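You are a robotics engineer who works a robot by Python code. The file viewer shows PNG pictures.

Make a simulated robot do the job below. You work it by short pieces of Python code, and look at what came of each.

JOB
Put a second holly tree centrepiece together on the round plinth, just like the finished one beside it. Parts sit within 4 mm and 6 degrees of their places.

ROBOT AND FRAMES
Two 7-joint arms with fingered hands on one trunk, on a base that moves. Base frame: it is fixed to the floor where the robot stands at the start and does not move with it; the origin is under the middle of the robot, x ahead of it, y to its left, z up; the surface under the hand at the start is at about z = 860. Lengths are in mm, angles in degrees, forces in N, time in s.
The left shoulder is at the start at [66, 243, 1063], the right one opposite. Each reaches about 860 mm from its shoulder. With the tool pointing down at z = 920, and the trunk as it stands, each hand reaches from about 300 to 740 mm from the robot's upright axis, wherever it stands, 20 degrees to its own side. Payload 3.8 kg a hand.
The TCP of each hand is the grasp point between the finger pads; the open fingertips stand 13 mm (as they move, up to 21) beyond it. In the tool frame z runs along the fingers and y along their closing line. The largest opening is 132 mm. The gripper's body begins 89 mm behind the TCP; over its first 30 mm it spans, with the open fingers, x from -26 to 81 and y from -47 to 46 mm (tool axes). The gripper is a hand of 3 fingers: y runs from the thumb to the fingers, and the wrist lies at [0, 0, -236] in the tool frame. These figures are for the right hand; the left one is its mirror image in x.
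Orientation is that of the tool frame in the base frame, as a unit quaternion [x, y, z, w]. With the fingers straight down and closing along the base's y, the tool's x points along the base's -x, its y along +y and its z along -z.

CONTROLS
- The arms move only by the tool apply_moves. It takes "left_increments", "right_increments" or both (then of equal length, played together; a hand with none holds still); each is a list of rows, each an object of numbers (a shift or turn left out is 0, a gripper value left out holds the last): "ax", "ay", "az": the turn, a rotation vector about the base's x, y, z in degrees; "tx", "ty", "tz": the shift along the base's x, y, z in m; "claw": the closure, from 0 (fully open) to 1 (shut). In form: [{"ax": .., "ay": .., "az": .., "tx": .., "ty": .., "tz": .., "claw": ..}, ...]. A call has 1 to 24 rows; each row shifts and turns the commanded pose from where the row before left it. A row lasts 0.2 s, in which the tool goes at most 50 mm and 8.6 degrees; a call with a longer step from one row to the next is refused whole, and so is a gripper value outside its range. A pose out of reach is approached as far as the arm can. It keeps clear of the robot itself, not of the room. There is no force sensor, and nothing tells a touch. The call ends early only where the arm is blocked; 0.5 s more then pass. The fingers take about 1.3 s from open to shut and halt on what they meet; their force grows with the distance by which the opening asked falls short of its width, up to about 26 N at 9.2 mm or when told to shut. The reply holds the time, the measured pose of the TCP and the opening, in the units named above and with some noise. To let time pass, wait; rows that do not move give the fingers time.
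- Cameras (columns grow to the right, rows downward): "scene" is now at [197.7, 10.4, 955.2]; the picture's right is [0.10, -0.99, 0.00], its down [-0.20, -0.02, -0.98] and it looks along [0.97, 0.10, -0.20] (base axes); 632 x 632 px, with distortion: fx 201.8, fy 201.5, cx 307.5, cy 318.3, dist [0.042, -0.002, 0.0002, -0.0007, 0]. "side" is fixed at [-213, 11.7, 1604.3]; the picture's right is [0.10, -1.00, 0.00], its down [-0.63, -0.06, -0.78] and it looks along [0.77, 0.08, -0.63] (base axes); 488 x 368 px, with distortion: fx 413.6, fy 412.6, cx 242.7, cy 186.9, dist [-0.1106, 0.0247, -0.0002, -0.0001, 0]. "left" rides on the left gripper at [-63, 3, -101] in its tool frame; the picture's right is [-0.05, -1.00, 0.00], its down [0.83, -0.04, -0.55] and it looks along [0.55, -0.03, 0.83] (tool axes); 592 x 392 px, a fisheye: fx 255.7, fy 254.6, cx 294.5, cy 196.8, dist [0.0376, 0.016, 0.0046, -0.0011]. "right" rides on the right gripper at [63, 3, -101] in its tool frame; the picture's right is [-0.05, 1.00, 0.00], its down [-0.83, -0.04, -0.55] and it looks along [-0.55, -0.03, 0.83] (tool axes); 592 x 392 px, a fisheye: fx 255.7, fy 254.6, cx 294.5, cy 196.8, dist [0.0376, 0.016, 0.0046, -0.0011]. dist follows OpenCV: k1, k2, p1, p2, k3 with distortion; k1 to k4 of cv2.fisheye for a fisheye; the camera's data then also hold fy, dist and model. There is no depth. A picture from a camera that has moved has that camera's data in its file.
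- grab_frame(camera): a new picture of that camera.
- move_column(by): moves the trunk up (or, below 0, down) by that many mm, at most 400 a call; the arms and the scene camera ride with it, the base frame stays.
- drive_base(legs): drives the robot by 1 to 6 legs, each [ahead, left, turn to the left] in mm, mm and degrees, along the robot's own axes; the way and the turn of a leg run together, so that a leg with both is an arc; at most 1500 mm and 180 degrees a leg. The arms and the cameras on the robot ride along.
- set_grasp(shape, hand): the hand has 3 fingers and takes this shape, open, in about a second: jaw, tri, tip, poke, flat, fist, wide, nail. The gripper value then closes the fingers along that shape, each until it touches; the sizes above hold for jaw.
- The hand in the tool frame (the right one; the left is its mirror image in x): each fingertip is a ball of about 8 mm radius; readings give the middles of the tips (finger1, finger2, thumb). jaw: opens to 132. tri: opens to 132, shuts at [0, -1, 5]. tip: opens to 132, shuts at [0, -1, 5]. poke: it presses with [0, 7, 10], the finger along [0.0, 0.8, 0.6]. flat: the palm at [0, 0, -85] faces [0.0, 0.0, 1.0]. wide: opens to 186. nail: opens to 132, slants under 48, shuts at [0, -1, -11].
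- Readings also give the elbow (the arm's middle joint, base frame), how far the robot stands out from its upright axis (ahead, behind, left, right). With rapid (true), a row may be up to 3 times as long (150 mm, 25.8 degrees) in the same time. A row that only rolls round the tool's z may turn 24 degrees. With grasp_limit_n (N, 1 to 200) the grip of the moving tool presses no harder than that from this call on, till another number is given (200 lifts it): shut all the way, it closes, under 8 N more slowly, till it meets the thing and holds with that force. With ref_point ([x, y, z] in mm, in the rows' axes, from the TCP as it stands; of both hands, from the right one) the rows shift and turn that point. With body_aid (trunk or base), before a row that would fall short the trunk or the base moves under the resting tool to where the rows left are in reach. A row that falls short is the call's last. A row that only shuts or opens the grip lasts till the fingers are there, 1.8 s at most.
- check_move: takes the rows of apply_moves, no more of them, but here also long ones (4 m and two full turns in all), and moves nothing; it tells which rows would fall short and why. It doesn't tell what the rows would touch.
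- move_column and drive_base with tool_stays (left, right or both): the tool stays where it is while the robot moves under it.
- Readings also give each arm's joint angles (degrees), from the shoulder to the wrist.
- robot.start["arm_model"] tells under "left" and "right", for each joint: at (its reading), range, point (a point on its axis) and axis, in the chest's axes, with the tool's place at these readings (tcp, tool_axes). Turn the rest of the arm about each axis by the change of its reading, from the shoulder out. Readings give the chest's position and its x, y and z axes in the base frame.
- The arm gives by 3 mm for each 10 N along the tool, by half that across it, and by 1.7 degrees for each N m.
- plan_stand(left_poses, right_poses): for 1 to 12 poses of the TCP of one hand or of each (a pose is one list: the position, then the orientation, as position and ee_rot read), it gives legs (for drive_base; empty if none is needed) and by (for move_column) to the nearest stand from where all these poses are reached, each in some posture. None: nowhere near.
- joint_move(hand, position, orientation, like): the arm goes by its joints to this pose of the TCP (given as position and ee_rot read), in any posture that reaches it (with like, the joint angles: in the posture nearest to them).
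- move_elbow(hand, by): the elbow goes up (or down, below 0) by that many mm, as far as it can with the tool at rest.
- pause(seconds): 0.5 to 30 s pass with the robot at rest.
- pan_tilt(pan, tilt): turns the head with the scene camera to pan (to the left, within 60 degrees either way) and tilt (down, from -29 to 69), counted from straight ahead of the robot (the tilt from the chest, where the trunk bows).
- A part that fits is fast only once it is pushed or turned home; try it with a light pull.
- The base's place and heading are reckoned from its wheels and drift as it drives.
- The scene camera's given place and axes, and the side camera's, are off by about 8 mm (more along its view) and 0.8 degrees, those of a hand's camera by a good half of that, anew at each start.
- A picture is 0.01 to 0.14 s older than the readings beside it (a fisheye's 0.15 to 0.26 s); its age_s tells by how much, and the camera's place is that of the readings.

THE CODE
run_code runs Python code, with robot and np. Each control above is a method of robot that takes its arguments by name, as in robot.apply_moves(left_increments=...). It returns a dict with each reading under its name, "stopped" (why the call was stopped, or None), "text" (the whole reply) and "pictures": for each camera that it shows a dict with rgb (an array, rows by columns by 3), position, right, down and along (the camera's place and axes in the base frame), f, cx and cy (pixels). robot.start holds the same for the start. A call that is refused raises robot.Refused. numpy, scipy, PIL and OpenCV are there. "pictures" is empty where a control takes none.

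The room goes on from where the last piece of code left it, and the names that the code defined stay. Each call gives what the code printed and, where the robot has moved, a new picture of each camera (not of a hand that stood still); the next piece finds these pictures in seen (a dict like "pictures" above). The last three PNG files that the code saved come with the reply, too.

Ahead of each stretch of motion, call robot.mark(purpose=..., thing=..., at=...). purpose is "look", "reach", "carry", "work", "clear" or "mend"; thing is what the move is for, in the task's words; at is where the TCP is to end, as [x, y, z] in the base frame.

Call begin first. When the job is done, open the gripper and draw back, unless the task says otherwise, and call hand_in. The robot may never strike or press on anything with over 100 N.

Request:
begin()

```text
The code runs in /workdir/runs/start0.
clock: 0.0
left_position: [358.6, 325.2, 1167.7]
left_ee_rot: [0.0, 1.0, 0.0, 0.001]
left_grip_width: 131.7
left_shape: jaw
left_fingertips: [[-12.1, 73.7, 4.8], [12.3, 73.8, 5.0], [0.5, -74.8, 4.1]]
left_joint angles: [20.2, 129.4, 43.9, 96.7, -45.1, 112.2, -50.4]
left_elbow: [140.3, 479.7, 1271.9]
right_position: [435.8, -53.2, 986.9]
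right_ee_rot: [0.001, 1.0, 0.0, 0.001]
right_grip_width: 132.0
right_shape: jaw
right_fingertips: [[11.1, 73.7, 4.8], [-12.1, 73.7, 5.1], [-0.8, -74.4, 3.8]]
right_joint angles: [113.2, 46.6, -51.4, 106.8, 100.6, -110.9, -2.1]
right_elbow: [392.8, -328.0, 1112.0]
trunk travel left (down, up): [-375.0, 107.0]
robot x, y, heading: [-1.1, -0.1, -0.2]
stands out: [486.0, 280.0, 558.0, 394.0]
chest position: [42.1, -0.3, 1075.8]
chest axes: [[0.8929, 0.0, -0.4503], [0.0, 1.0, 0.0], [0.4503, 0.0, 0.8929]]
head pan, tilt: [5.8, 11.8]
at 0 s; pictures: scene, right, left, side
```

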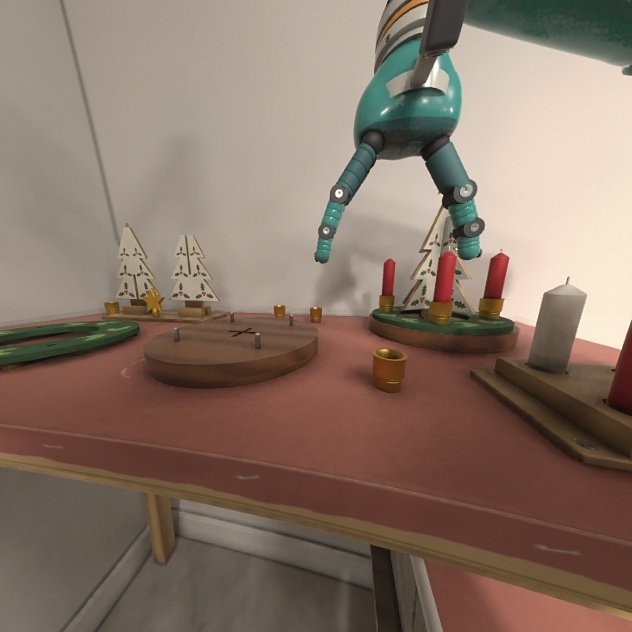

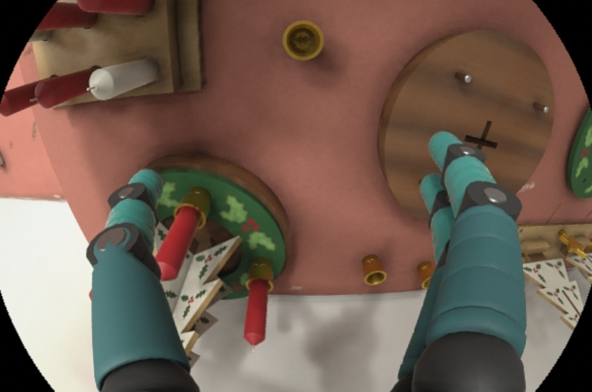

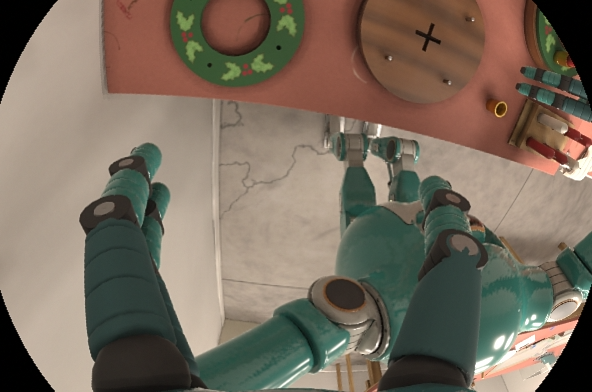

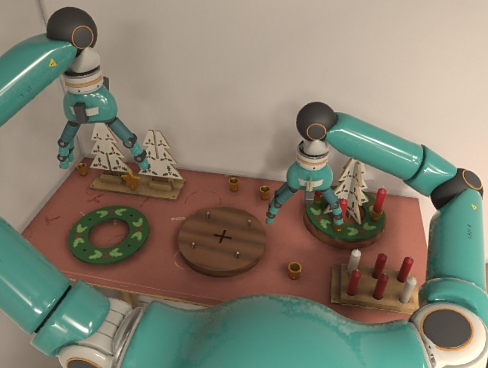

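```python
import numpy as np, cv2, json
from PIL import Image
S=robot.start
for k,v in S.items():
    if k!='pictures' and k!='text': print(k,v)
for k,p in S['pictures'].items():
    print(k,{a:b for a,b in p.items() if a!='rgb'})
def up(p,name,box=None,s=3):
    im=p['rgb'] if isinstance(p,dict) else p
    if box is not None:
        im=im[box[1]:box[3],box[0]:box[2]]
    im=cv2.resize(np.ascontiguousarray(im),None,fx=s,fy=s,interpolation=cv2.INTER_CUBIC)
    Image.fromarray(im).save(name)
P=S['pictures']
up(P['side'],'a.png',(20,90,440,330),3.5)
up(P['scene'],'b.png',(0,190,632,480),2.5)
up(P['right'],'c.png',None,2.5)
```

```text
stopped None
clock 0.0
left_position [358.6, 325.2, 1167.7]
left_ee_rot [0.0, 1.0, 0.0, 0.001]
left_grip_width 131.7
left_shape jaw
left_fingertips [[-12.1, 73.7, 4.8], [12.3, 73.8, 5.0], [0.5, -74.8, 4.1]]
left_joint angles [20.2, 129.4, 43.9, 96.7, -45.1, 112.2, -50.4]
left_elbow [140.3, 479.7, 1271.9]
right_position [435.8, -53.2, 986.9]
right_ee_rot [0.001, 1.0, 0.0, 0.001]
right_grip_width 132.0
right_shape jaw
right_fingertips [[11.1, 73.7, 4.8], [-12.1, 73.7, 5.1], [-0.8, -74.4, 3.8]]
right_joint angles [113.2, 46.6, -51.4, 106.8, 100.6, -110.9, -2.1]
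right_elbow [392.8, -328.0, 1112.0]
trunk travel left (down, up) [-375.0, 107.0]
robot x, y, heading [-1.1, -0.1, -0.2]
stands out [486.0, 280.0, 558.0, 394.0]
chest position [42.1, -0.3, 1075.8]
chest axes [[0.8929, 0.0, -0.4503], [0.0, 1.0, 0.0], [0.4503, 0.0, 0.8929]]
head pan, tilt [5.8, 11.8]
arm_model {'left': {'at': [20.24, 129.38, 43.89, 96.7, -45.11, 112.2, -50.39], 'range': [[-66.0, 170.0], [-23.0, 147.0], [-147.0, 147.0], [2.0, 144.0], [-164.0, 164.0], [-115.0, 115.0], [-172.0, 172.0]], 'point': [[20.0, 173.9, 0.0], [27.1, 242.5, 1.2], [14.4, 318.0, 60.4], [-1.6, 479.1, 220.4], [40.5, 444.2, 303.7], [134.8, 324.9, 437.2], [159.7, 324.9, 388.2]], 'axis': [[0.0, -0.9553, -0.2955], [0.9383, -0.1022, 0.3304], [0.1306, -0.7798, -0.6122], [0.8813, 0.3742, -0.2885], [-0.4662, 0.5893, -0.6598], [0.5675, 0.7713, 0.288], [-0.4522, -0.0002, 0.8919]], 'slides': [False, False, False, False, False, False, False], 'tcp': [241.7, 325.0, 226.4], 'tool_axes': [[-0.8919, -0.0016, -0.4522], [-0.0015, 1.0, -0.0005], [0.4522, 0.0002, -0.8919]]}, 'right': {'at': [113.21, 46.57, -51.36, 106.79, 100.55, -110.87, -2.09], 'range': [[-66.0, 170.0], [-23.0, 147.0], [-147.0, 147.0], [2.0, 144.0], [-164.0, 164.0], [-115.0, 115.0], [-172.0, 172.0]], 'point': [[20.0, -173.9, 0.0], [38.8, -234.5, 27.2], [116.2, -270.0, 72.9], [300.1, -327.4, 194.2], [311.3, -241.5, 243.6], [285.1, -52.5, 311.2], [309.9, -52.5, 262.1]], 'axis': [[0.0, -0.9553, 0.2955], [0.394, -0.2716, -0.8781], [0.8009, -0.3673, 0.473], [-0.5894, -0.3434, 0.7313], [-0.1296, 0.9336, 0.3339], [0.8918, -0.0374, 0.4508], [0.4511, 0.0003, -0.8925]], 'slides': [False, False, False, False, False, False, False], 'tcp': [391.7, -52.5, 100.2], 'tool_axes': [[-0.8925, 0.0009, -0.4511], [0.0007, 1.0, 0.0007], [0.4511, 0.0003, -0.8925]]}}
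scene {'position': array([197.7,  10.4, 955.2]), 'right': array([ 0.1007, -0.9949,  0.    ]), 'down': array([-0.2027, -0.0205, -0.979 ]), 'along': array([ 0.974 ,  0.0986, -0.2037]), 'f': 201.8, 'cx': 307.5, 'cy': 318.3, 'fy': 201.5, 'dist': array([ 0.042 , -0.002 ,  0.0002, -0.0007,  0.    ]), 'model': 'radial', 'age_s': 0.041}
right {'position': array([ 372.4,  -48.7, 1086. ]), 'right': array([5.340e-02, 9.986e-01, 3.000e-04]), 'down': array([ 0.8304, -0.0445,  0.5553]), 'along': array([ 0.5546, -0.0294, -0.8316]), 'f': 255.7, 'cx': 294.5, 'cy': 196.8, 'fy': 254.6, 'dist': array([ 0.0376,  0.016 ,  0.0046, -0.0011]), 'model': 'fisheye', 'age_s': 0.211}
left {'position': array([ 421.8,  326.5, 1268. ]), 'right': array([ 0.0529, -0.9986, -0.0014]), 'down': array([-0.8316, -0.0448,  0.5536]), 'along': array([-0.5529, -0.0281, -0.8328]), 'f': 255.7, 'cx': 294.5, 'cy': 196.8, 'fy': 254.6, 'dist': array([ 0.0376,  0.016 ,  0.0046, -0.0011]), 'model': 'fisheye', 'age_s': 0.193}
side {'position': array([-213. ,   11.7, 1604.3]), 'right': array([ 0.0987, -0.9951,  0.    ]), 'down': array([-0.6267, -0.0622, -0.7768]), 'along': array([ 0.773 ,  0.0767, -0.6298]), 'f': 413.6, 'cx': 242.7, 'cy': 186.9, 'fy': 412.6, 'dist': array([-1.106e-01,  2.470e-02, -2.000e-04, -1.000e-04,  0.000e+00]), 'model': 'radial', 'age_s': 0.024}
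at 0 s; pictures: a.png, b.png, c.png
```

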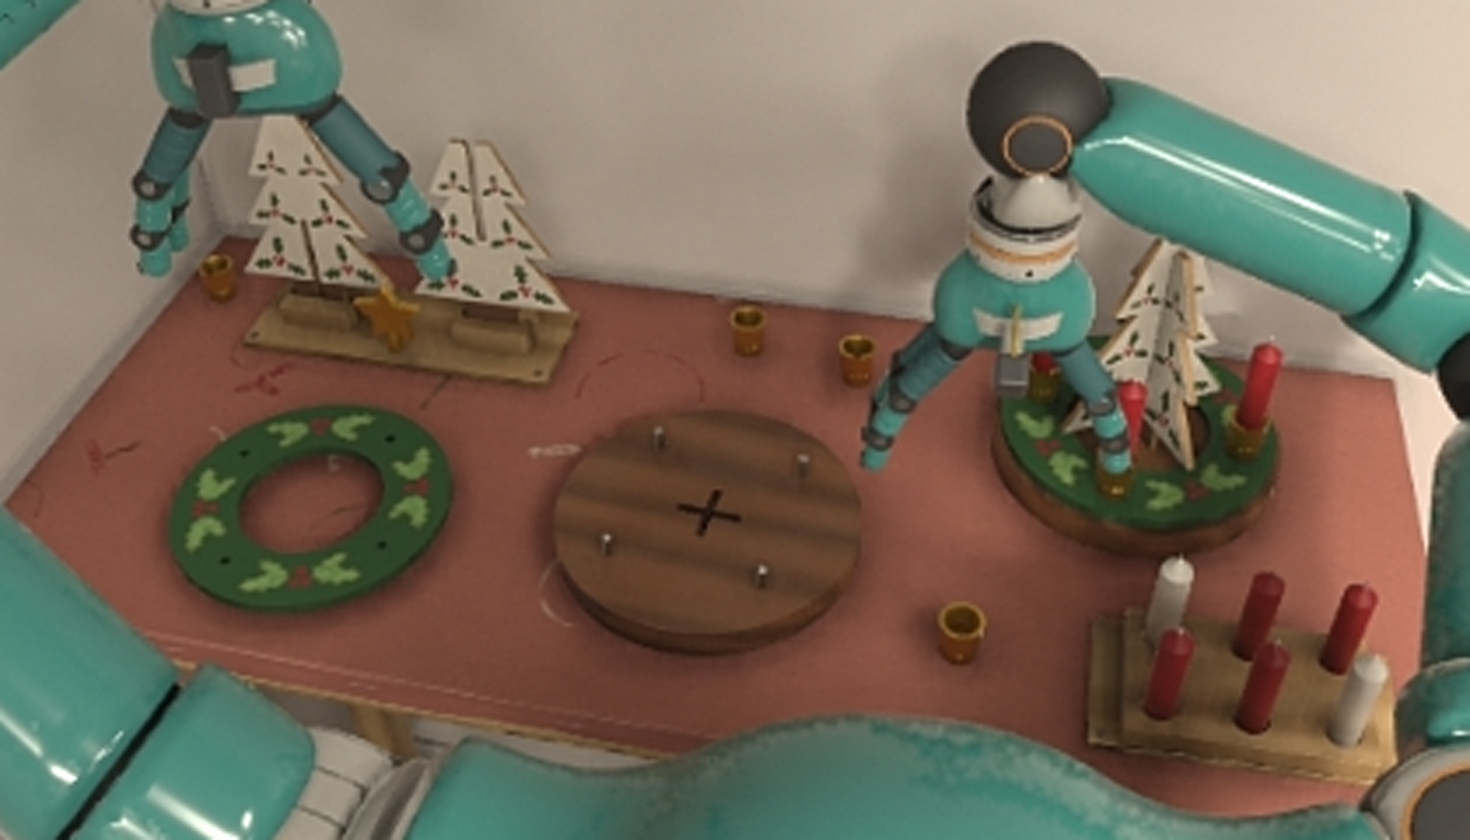

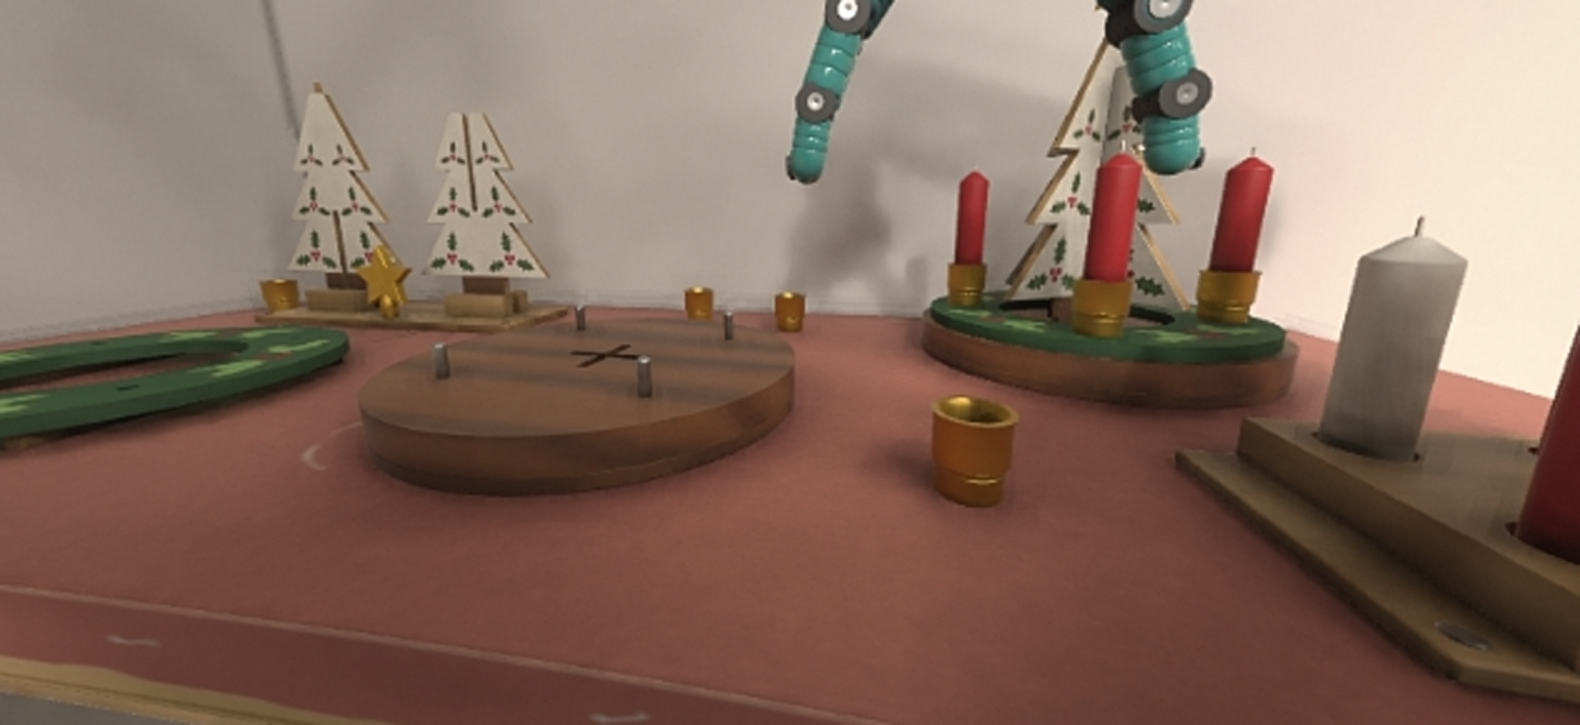

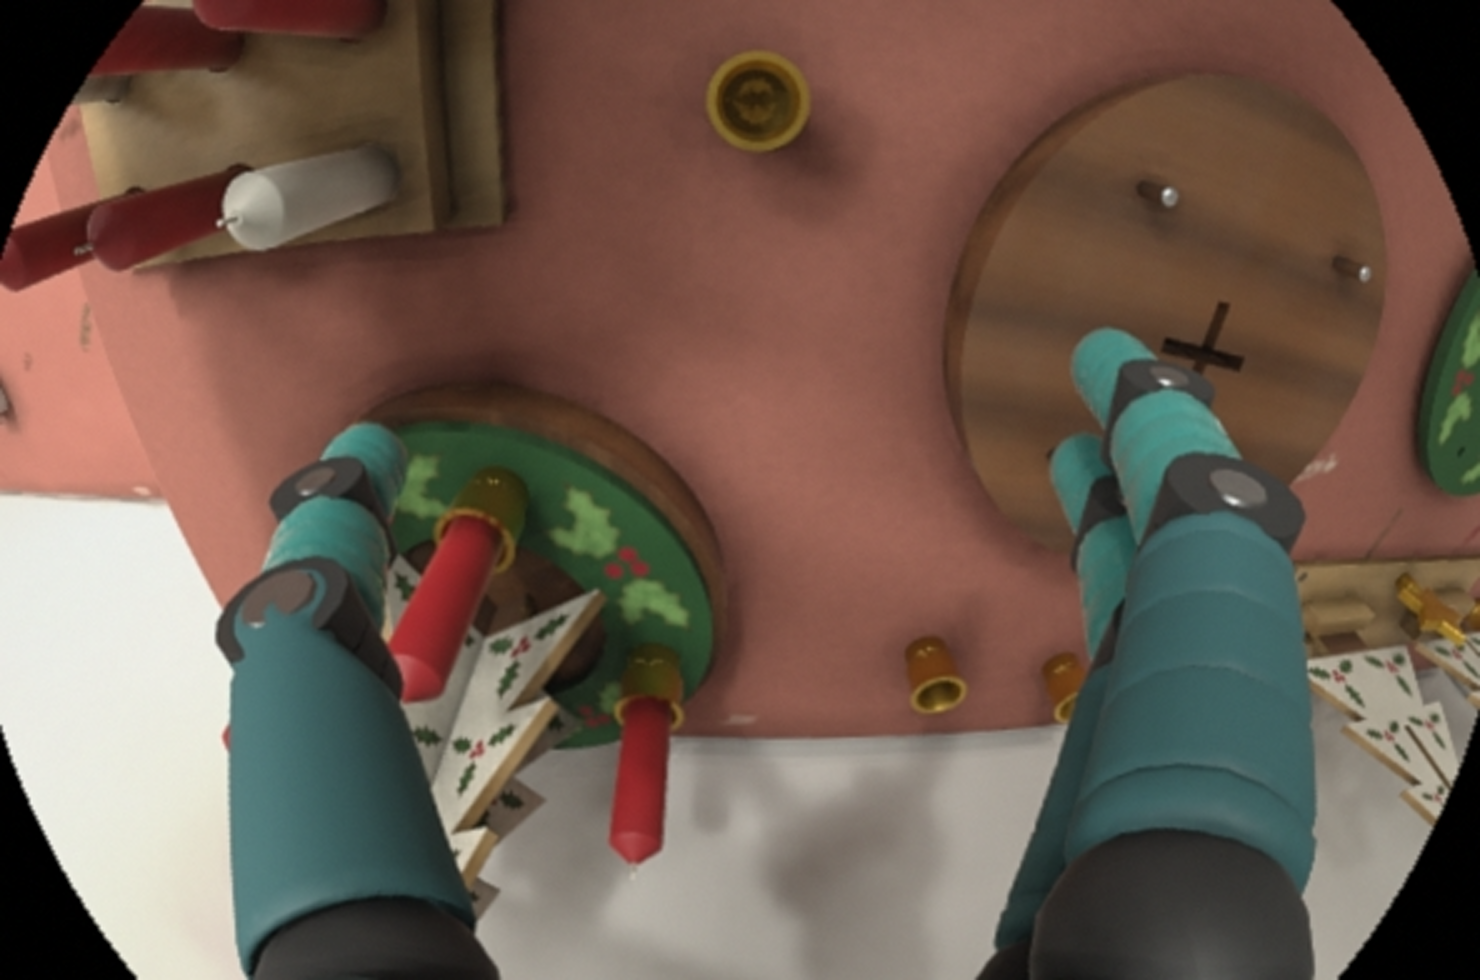

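```python
src = r'''
import numpy as np, cv2
from PIL import Image, ImageDraw
from scipy.spatial.transform import Rotation as Rot
from scipy.optimize import least_squares
def camR(p):
    R=np.array([p['right'],p['down'],p['along']],float).T
    U,_,Vt=np.linalg.svd(R); return U@Vt
def proj_c(p,Xc):
    Xc=np.atleast_2d(Xc).astype(float); d=p['dist']
    if p['model']=='fisheye':
        r=np.hypot(Xc[:,0],Xc[:,1])+1e-12; th=np.arctan2(r,Xc[:,2])
        td=th*(1+d[0]*th**2+d[1]*th**4+d[2]*th**6+d[3]*th**8)
        x=Xc[:,0]/r*td; y=Xc[:,1]/r*td
    else:
        a=Xc[:,0]/Xc[:,2]; b=Xc[:,1]/Xc[:,2]; r2=a*a+b*b
        k=1+d[0]*r2+d[1]*r2**2+d[4]*r2**3
        x=a*k+2*d[2]*a*b+d[3]*(r2+2*a*a); y=b*k+d[2]*(r2+2*b*b)+2*d[3]*a*b
    return np.stack([p['f']*x+p['cx'],p['fy']*y+p['cy']],1)
def proj(p,X):
    X=np.atleast_2d(X).astype(float)
    return proj_c(p,(X-np.array(p['position']))@camR(p))
def ray_c(p,uv):
    uv=np.atleast_2d(uv).astype(float); d=p['dist']
    x=(uv[:,0]-p['cx'])/p['f']; y=(uv[:,1]-p['cy'])/p['fy']
    if p['model']=='fisheye':
        td=np.hypot(x,y)+1e-12; th=td.copy()
        for _ in range(20):
            f=th*(1+d[0]*th**2+d[1]*th**4+d[2]*th**6+d[3]*th**8)-td
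            df=1+3*d[0]*th**2+5*d[1]*th**4+7*d[2]*th**6+9*d[3]*th**8
            th-=f/df
        v=np.stack([x/td*np.sin(th),y/td*np.sin(th),np.cos(th)],1)
    else:
        a=x.copy(); b=y.copy()
        for _ in range(60):
            r2=a*a+b*b; k=1+d[0]*r2+d[1]*r2**2+d[4]*r2**3
            a=(x-(2*d[2]*a*b+d[3]*(r2+2*a*a)))/k; b=(y-(d[2]*(r2+2*b*b)+2*d[3]*a*b))/k
        v=np.stack([a,b,np.ones_like(a)],1); v/=np.linalg.norm(v,axis=1)[:,None]
    return v
def ray(p,uv): return ray_c(p,uv)@camR(p).T
def onz(p,uv,z):
    v=ray(p,uv); o=np.array(p['position'],float)
    return o+v*((z-o[2])/v[:,2])[:,None]
def onplane(p,uv,p0,n):
    v=ray(p,uv); o=np.array(p['position'],float); n=np.array(n,float)
    return o+v*(((np.array(p0)-o)@n)/(v@n))[:,None]
def tri(obs):
    A=np.zeros((3,3)); b=np.zeros(3)
    for p,uv in obs:
        v=ray(p,uv)[0]; M=np.eye(3)-np.outer(v,v); A+=M; b+=M@np.array(p['position'])
    X=np.linalg.solve(A,b)
    return X,[np.round(proj(p,X)[0]-np.array(uv),1) for p,uv in obs]
def crop(p,box,s=6,grid=10,gain=1.0,pts=None,lines=None,gamma=1.0):
    im=p['rgb'] if isinstance(p,dict) else p
    x0,y0,x1,y1=[int(v) for v in box]
    M=np.array([[s,0,-x0*s+(s-1)/2],[0,s,-y0*s+(s-1)/2]],float)
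    c=cv2.warpAffine(np.ascontiguousarray(im).astype(np.float32),M,(int((x1-x0)*s),int((y1-y0)*s)),flags=cv2.INTER_CUBIC)
    c=np.clip(255*(np.clip(c*gain,0,255)/255)**gamma,0,255).astype(np.uint8)
    I=Image.fromarray(c); D=ImageDraw.Draw(I)
    T=lambda u,v:((u-x0)*s+(s-1)/2,(v-y0)*s+(s-1)/2)
    if grid:
        for u in range((x0//grid+1)*grid,x1,grid):
            X=T(u,0)[0]; D.line([(X,0),(X,7)],fill=(255,255,0)); D.text((X-8,8),str(u),fill=(255,255,0))
        for v in range((y0//grid+1)*grid,y1,grid):
            Y=T(0,v)[1]; D.line([(0,Y),(7,Y)],fill=(255,255,0)); D.text((9,Y-5),str(v),fill=(255,255,0))
        for u in range((x0//grid+1)*grid,x1,grid):
            for v in range((y0//grid+1)*grid,y1,grid):
                X,Y=T(u,v); D.point([(X,Y),(X+1,Y),(X,Y+1),(X-1,Y),(X,Y-1)],fill=(255,255,0))
    if pts is not None:
        for u,v in np.atleast_2d(pts):
            X,Y=T(u,v); D.line([(X-4,Y),(X+4,Y)],fill=(0,255,255)); D.line([(X,Y-4),(X,Y+4)],fill=(0,255,255))
    if lines is not None:
        for L in lines: D.line([T(u,v) for u,v in L],fill=(0,255,255))
    return I
def sheet(ims,name,cols=None):
    cols=cols or len(ims); rows=(len(ims)+cols-1)//cols
    w=max(i.width for i in ims); h=max(i.height for i in ims)
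    O=Image.new('RGB',(w*cols+4*(cols-1),h*rows+4*(rows-1)))
    for k,i in enumerate(ims): O.paste(i,((k%cols)*(w+4),(k//cols)*(h+4)))
    O.save(name)
def ortho(p,z,xr,yr,s=3):
    xs=np.arange(xr[1],xr[0],-1/s); ys=np.arange(yr[1],yr[0],-1/s)
    Y,X=np.meshgrid(ys,xs); Pp=np.stack([X.ravel(),Y.ravel(),np.full(X.size,z)],1)
    uv=proj(p,Pp).astype(np.float32).reshape(X.shape+(2,))
    im=cv2.remap(np.ascontiguousarray(p['rgb']).astype(np.float32),uv[...,0],uv[...,1],cv2.INTER_CUBIC)
    I=Image.fromarray(np.clip(im,0,255).astype(np.uint8)); D=ImageDraw.Draw(I)
    g=50 if s<4 else 20
    for x in range(int(np.ceil(xr[0]/g)*g),int(xr[1]),g):
        D.text((2,(xr[1]-x)*s-5),str(x),fill=(255,255,0))
        for y in range(int(np.ceil(yr[0]/g)*g),int(yr[1]),g):
            a,b=(yr[1]-y)*s,(xr[1]-x)*s; D.line([(a-2,b),(a+2,b)],fill=(255,255,0)); D.line([(a,b-2),(a,b+2)],fill=(255,255,0))
    for y in range(int(np.ceil(yr[0]/g)*g),int(yr[1]),g): D.text(((yr[1]-y)*s-8,2),str(y),fill=(255,255,0))
    return I
'''
open('geo.py','w').write(src); exec(src)
r=robot.grab_frame(camera='scene')
print({k:v for k,v in r.items() if k!='pictures'})
print(r['pictures'].keys())
```

```text
{'stopped': None, 'text': 'taken', 'taken': ''}
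dict_keys(['scene'])
at 0 s; pictures: none, as the robot has not moved
```

```python
def snap(cam,n=6):
    ps=[robot.grab_frame(camera=cam)['pictures'][cam] for _ in range(n)]
    p=dict(ps[-1]); p['rgb']=np.mean([q['rgb'].astype(np.float32) for q in ps],0)
    for k in ('position','right','down','along'): p[k]=np.mean([q[k] for q in ps],0)
    p['sd']=np.std([q['position'] for q in ps],0)
    return p
V0={c:snap(c,10) for c in ('scene','side','left','right')}
for c,p in V0.items(): print(c,p['position'],p['sd'],p['along'])
crop(V0['scene'],(90,210,240,340),9,gain=1.3).save('a.png')
crop(V0['scene'],(360,170,530,360),6,gain=1.3).save('b.png')
crop(V0['left'],(150,0,590,190),3.4,20,gain=1.2).save('c.png')
```

```text
scene [197.7  10.4 955.2] [2.84217094e-14 1.77635684e-15 0.00000000e+00] [ 0.974   0.0986 -0.2037]
side [-213.    11.7 1604.3] [0.00000000e+00 1.77635684e-15 2.27373675e-13] [ 0.773   0.0767 -0.6298]
left [ 421.8  326.5 1268. ] [5.68434189e-14 0.00000000e+00 0.00000000e+00] [-0.5529 -0.0281 -0.8328]
right [ 372.4  -48.7 1086. ] [5.68434189e-14 7.10542736e-15 0.00000000e+00] [ 0.5546 -0.0294 -0.8316]
at 0 s; pictures: a.png, b.png, c.png
```

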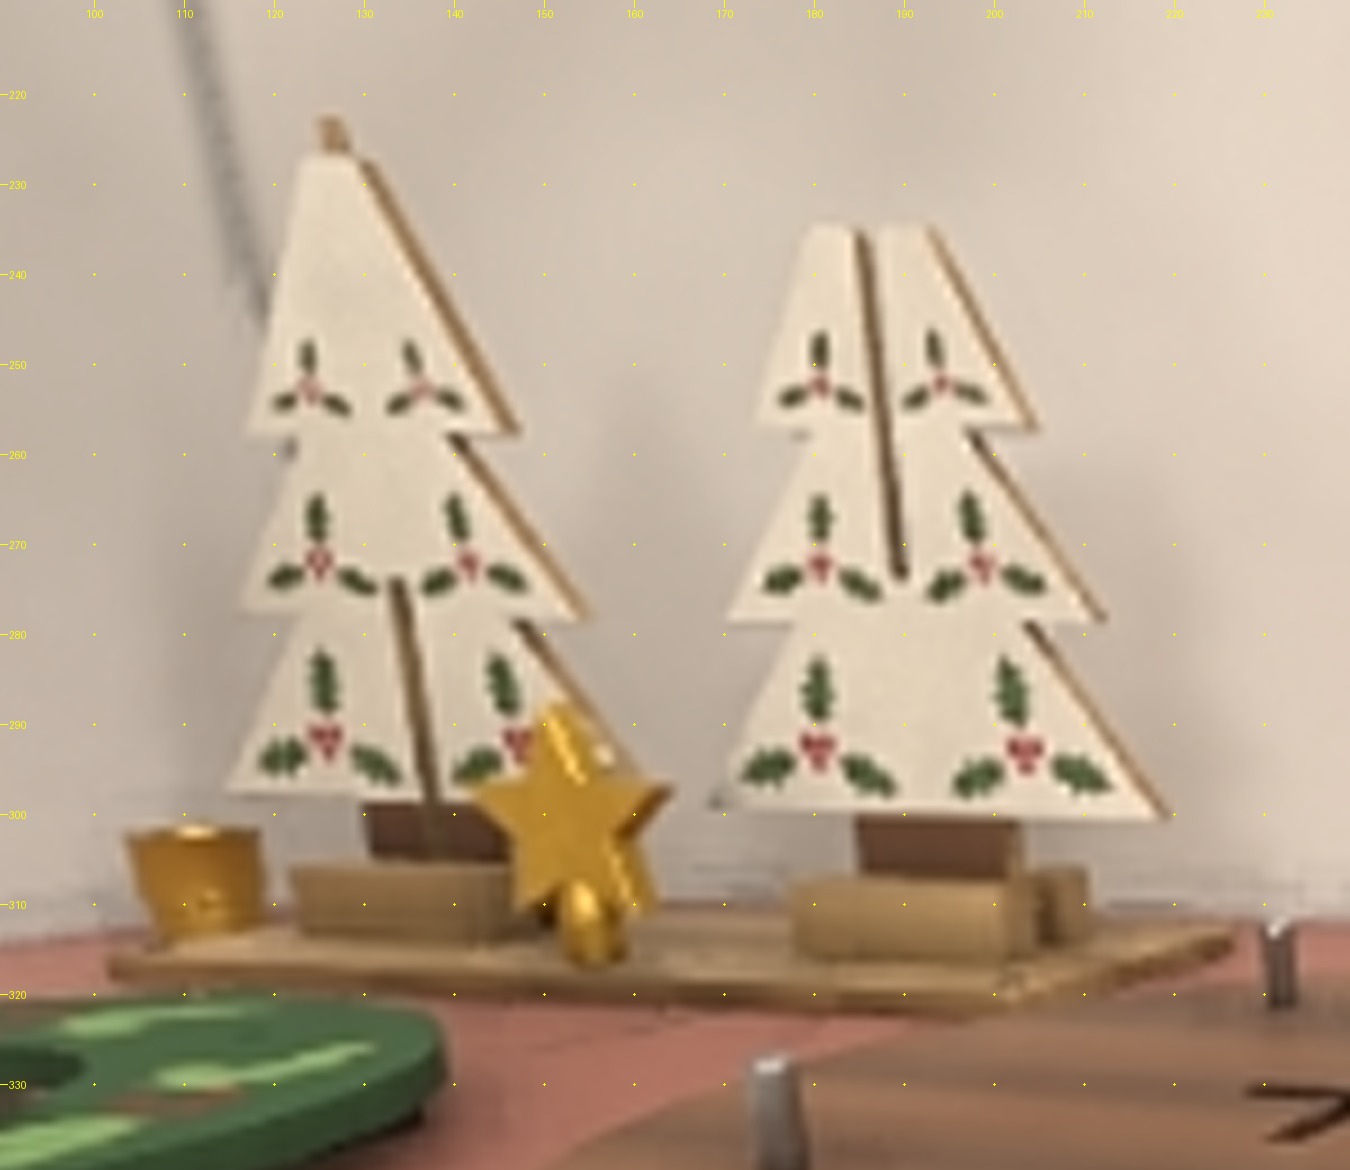

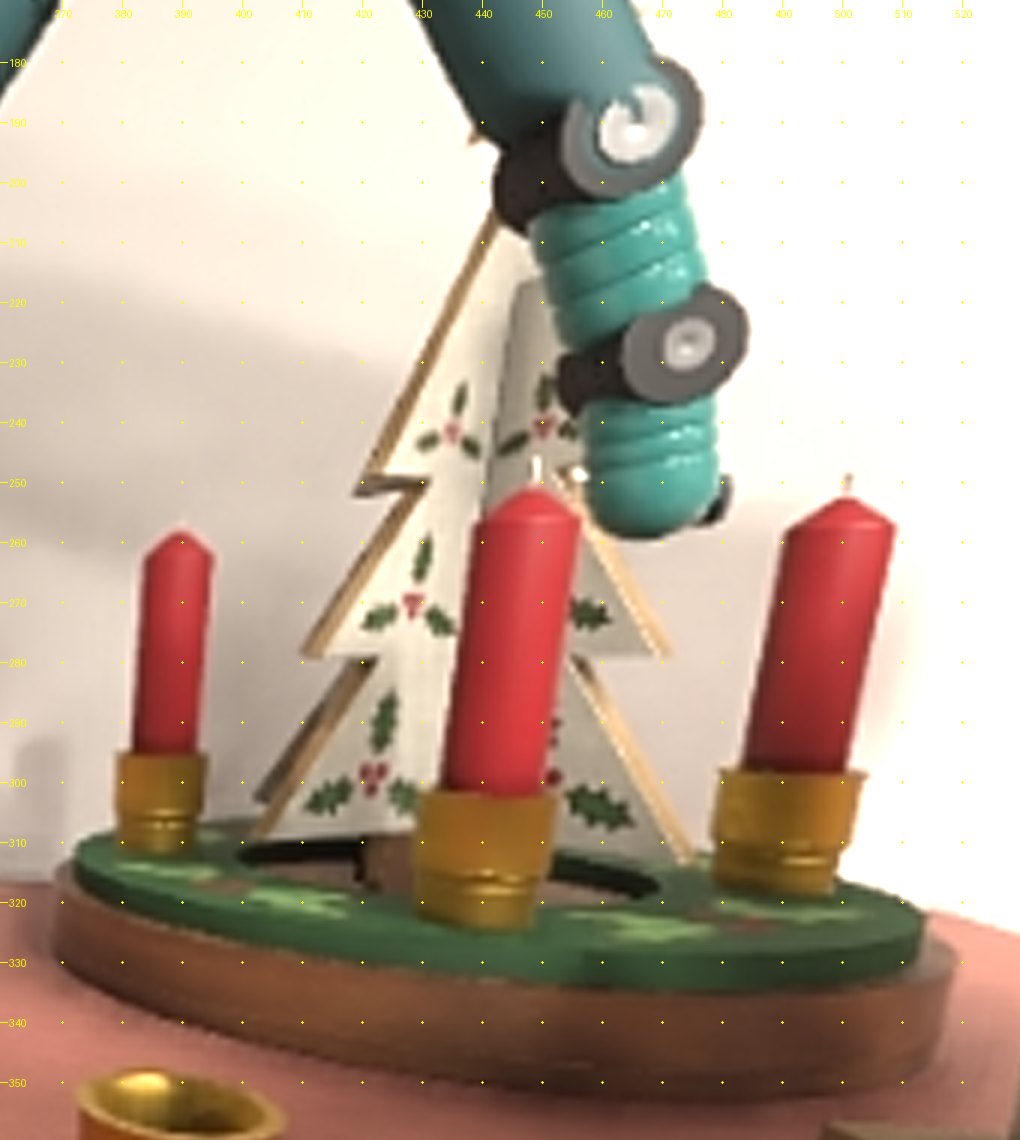

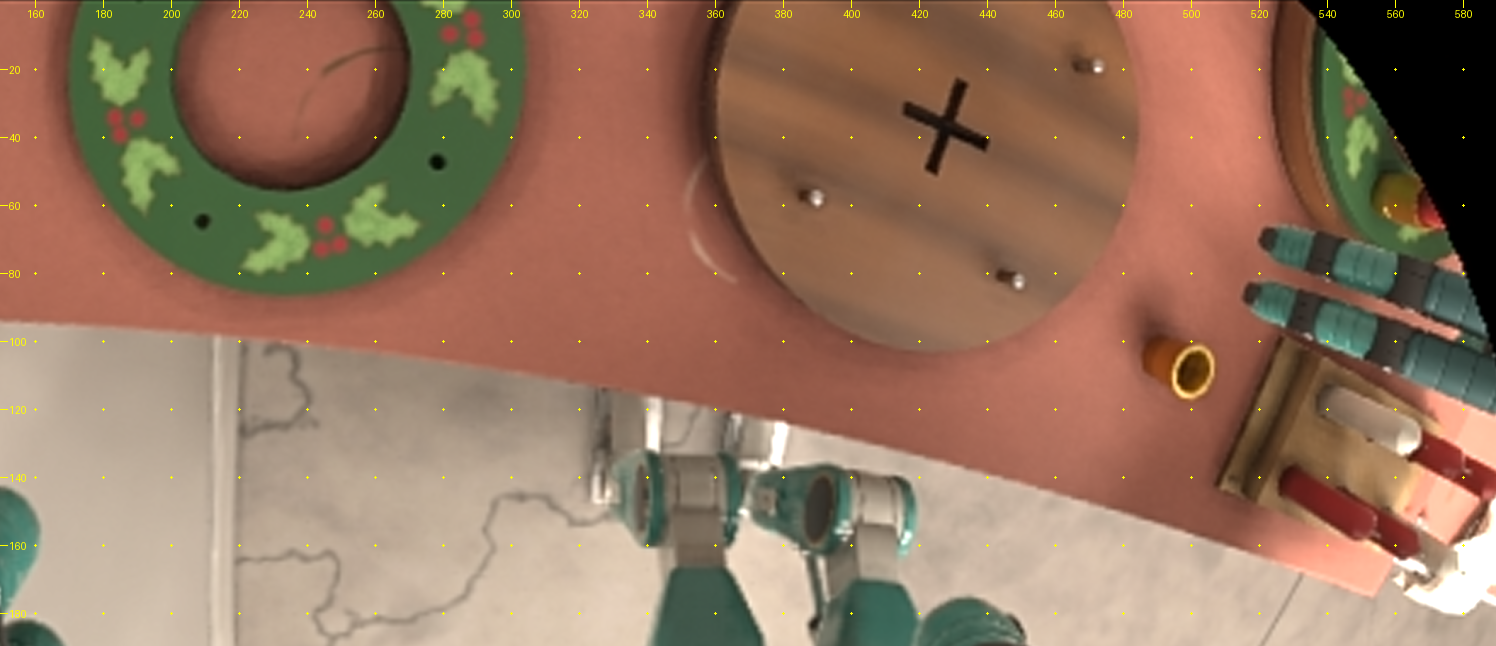

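```python
crop(V0['scene'],(135,295,415,400),5.5,gain=1.3).save('a.png')
crop(V0['side'],(55,155,320,290),5.8,gain=1.3).save('b.png')
crop(V0['right'],(270,10,592,300),4,20,gain=1.3).save('c.png')
```

```text
at 0 s; pictures: a.png, b.png, c.png
```

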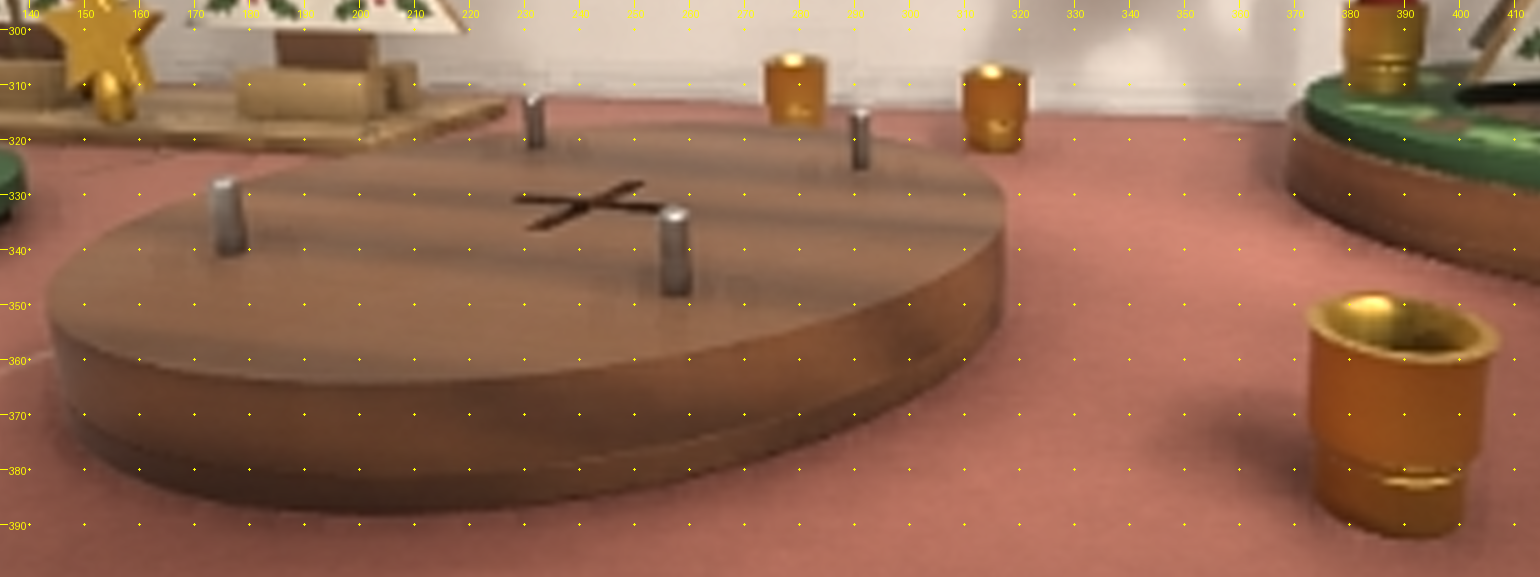

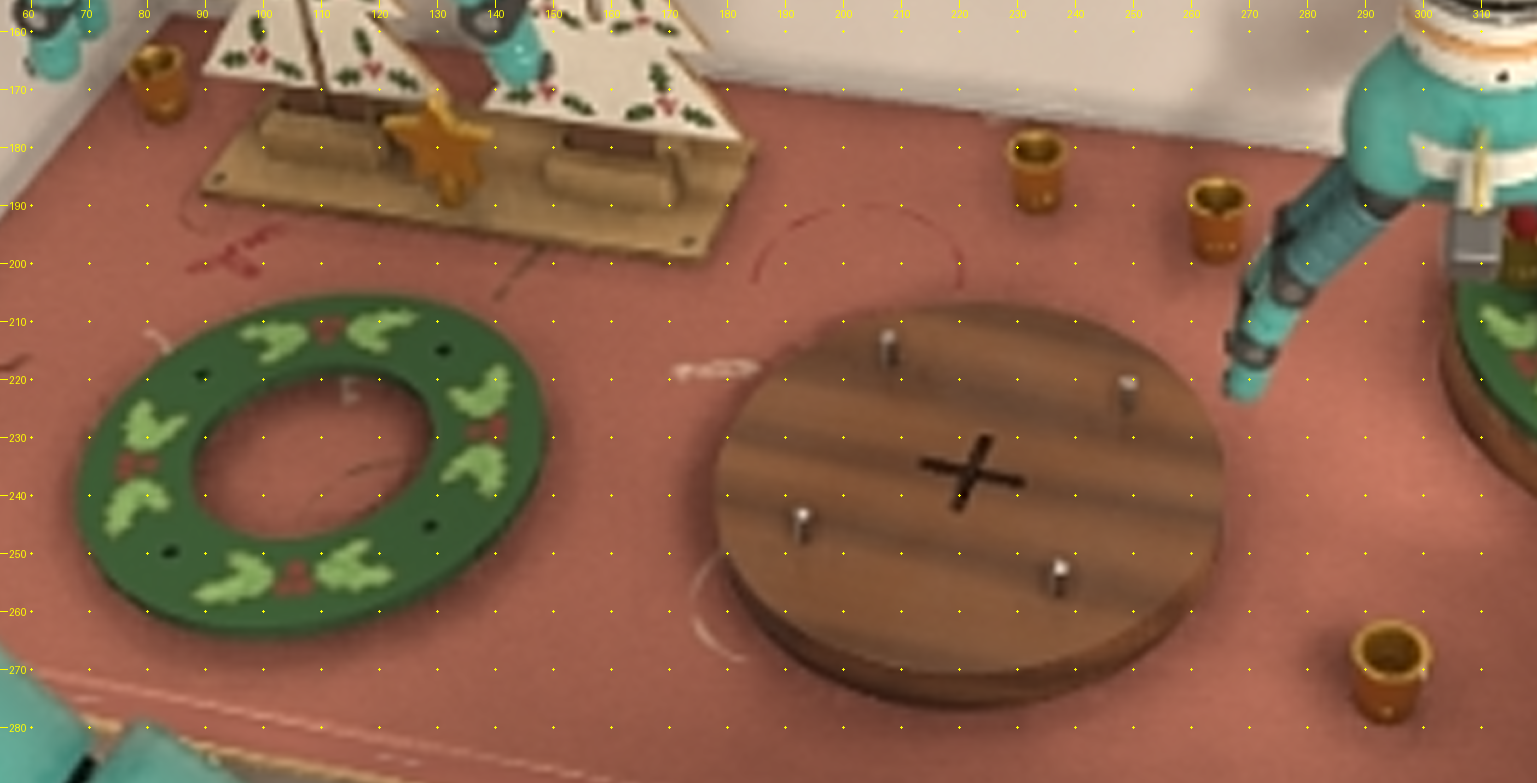

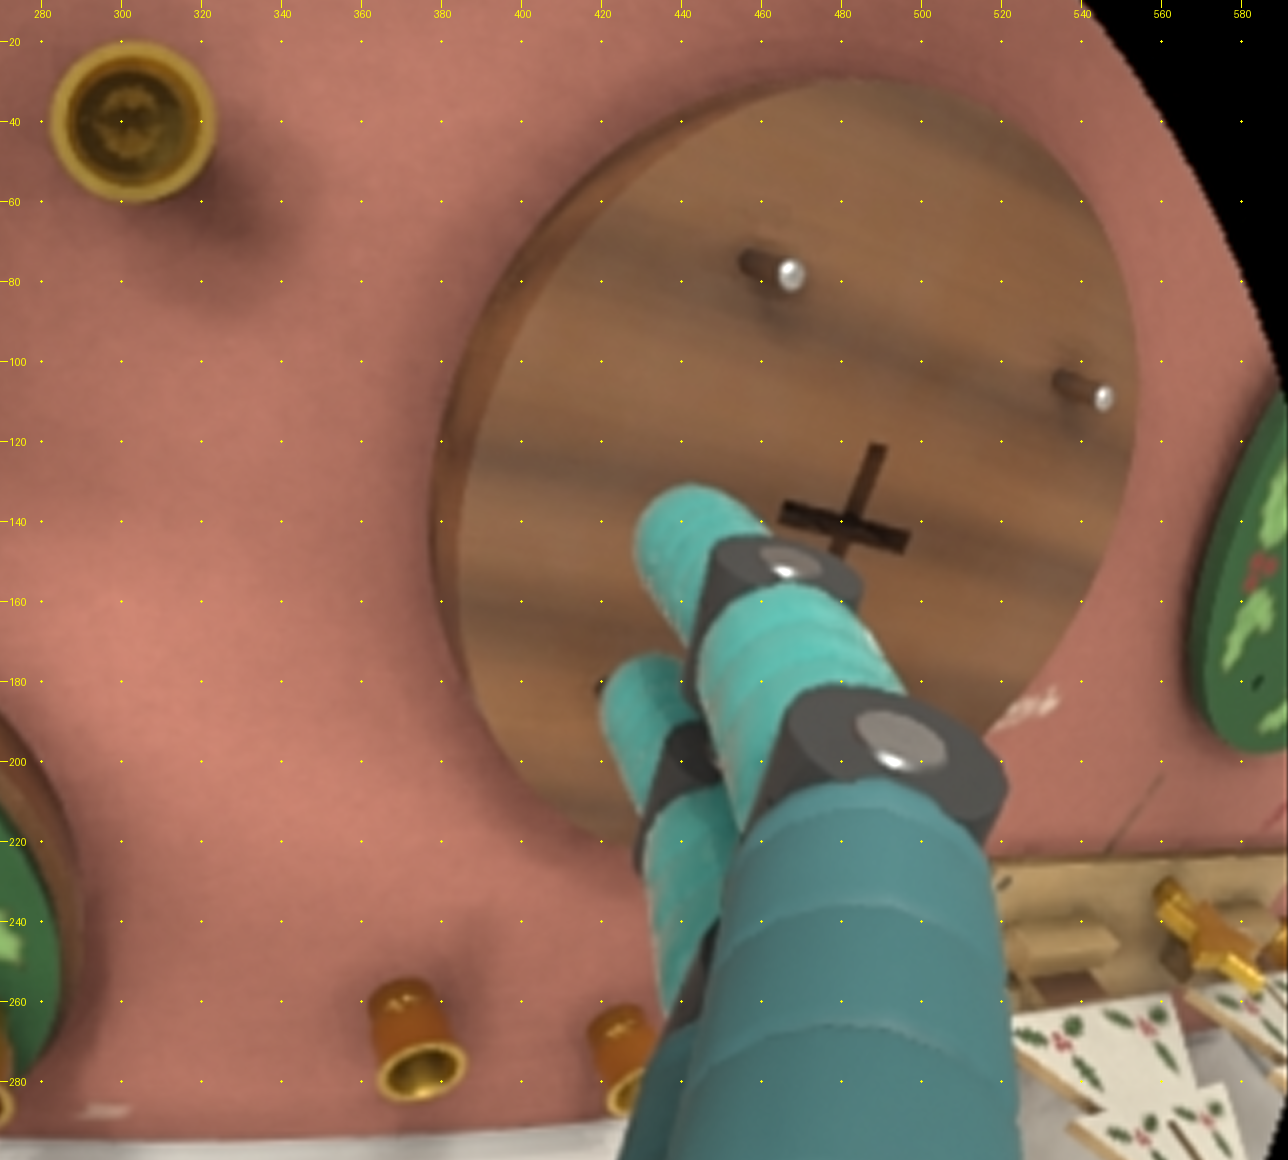

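```python
def pose_of(r,h):
    return np.array(r[h+'_position'],float), Rot.from_quat(r[h+'_ee_rot']).as_matrix()
def tips_w(r,h):
    p,R=pose_of(r,h); return p+np.array(r[h+'_fingertips'])@R.T
def circ3(p,c,rad,n=40):
    v=np.array(c)-p['position']; v/=np.linalg.norm(v)
    a=np.cross(v,[0.3,0.5,0.8]); a/=np.linalg.norm(a); b=np.cross(v,a)
    t=np.linspace(0,2*np.pi,n); return proj(p,c+rad*(np.outer(np.cos(t),a)+np.outer(np.sin(t),b)))
ims=[]
for cam,h in [('scene','right'),('side','right'),('side','left'),('left','right'),('left','left'),('right','right')]:
    T=tips_w(S,h); p=V0[cam]
    for idx in ([0,1],[2]):
        uv=proj(p,T[idx]); c=uv.mean(0); w=45 if cam==h else 18
        print(cam,h,idx,uv.round(1))
        ims.append(crop(p,(c[0]-w,c[1]-w,int(c[0]-w)+2*w,int(c[1]-w)+2*w),180/w,10,lines=[circ3(p,T[i],8) for i in idx],gain=1.2))
sheet(ims,'a.png',4)
crop(V0['side'],(295,125,440,320),6,gain=1.3).save('b.png')
crop(V0['scene'],(0,300,160,400),9,gain=1.8).save('c.png')
```

```text
scene right [0, 1] [[319.5 250.5]
 [320.3 253.2]]
scene right [2] [[464.2 247.6]]
side right [0, 1] [[268.  225.5]
 [268.5 218.2]]
side right [2] [[337.1 226. ]]
side left [0, 1] [[ 67.7 161.8]
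 [ 62.1 169.7]]
side left [2] [[141.8 170. ]]
left right [0, 1] [[523.2  87.4]
 [527.8  70.9]]
left right [2] [[582.5 102.5]]
left left [0, 1] [[144.3 159. ]
 [154.9 199. ]]
left left [2] [[431.5 194.1]]
right right [0, 1] [[440.2 162. ]
 [430.  200.3]]
right right [2] [[152.5 196. ]]
at 0 s; pictures: a.png, b.png, c.png
```

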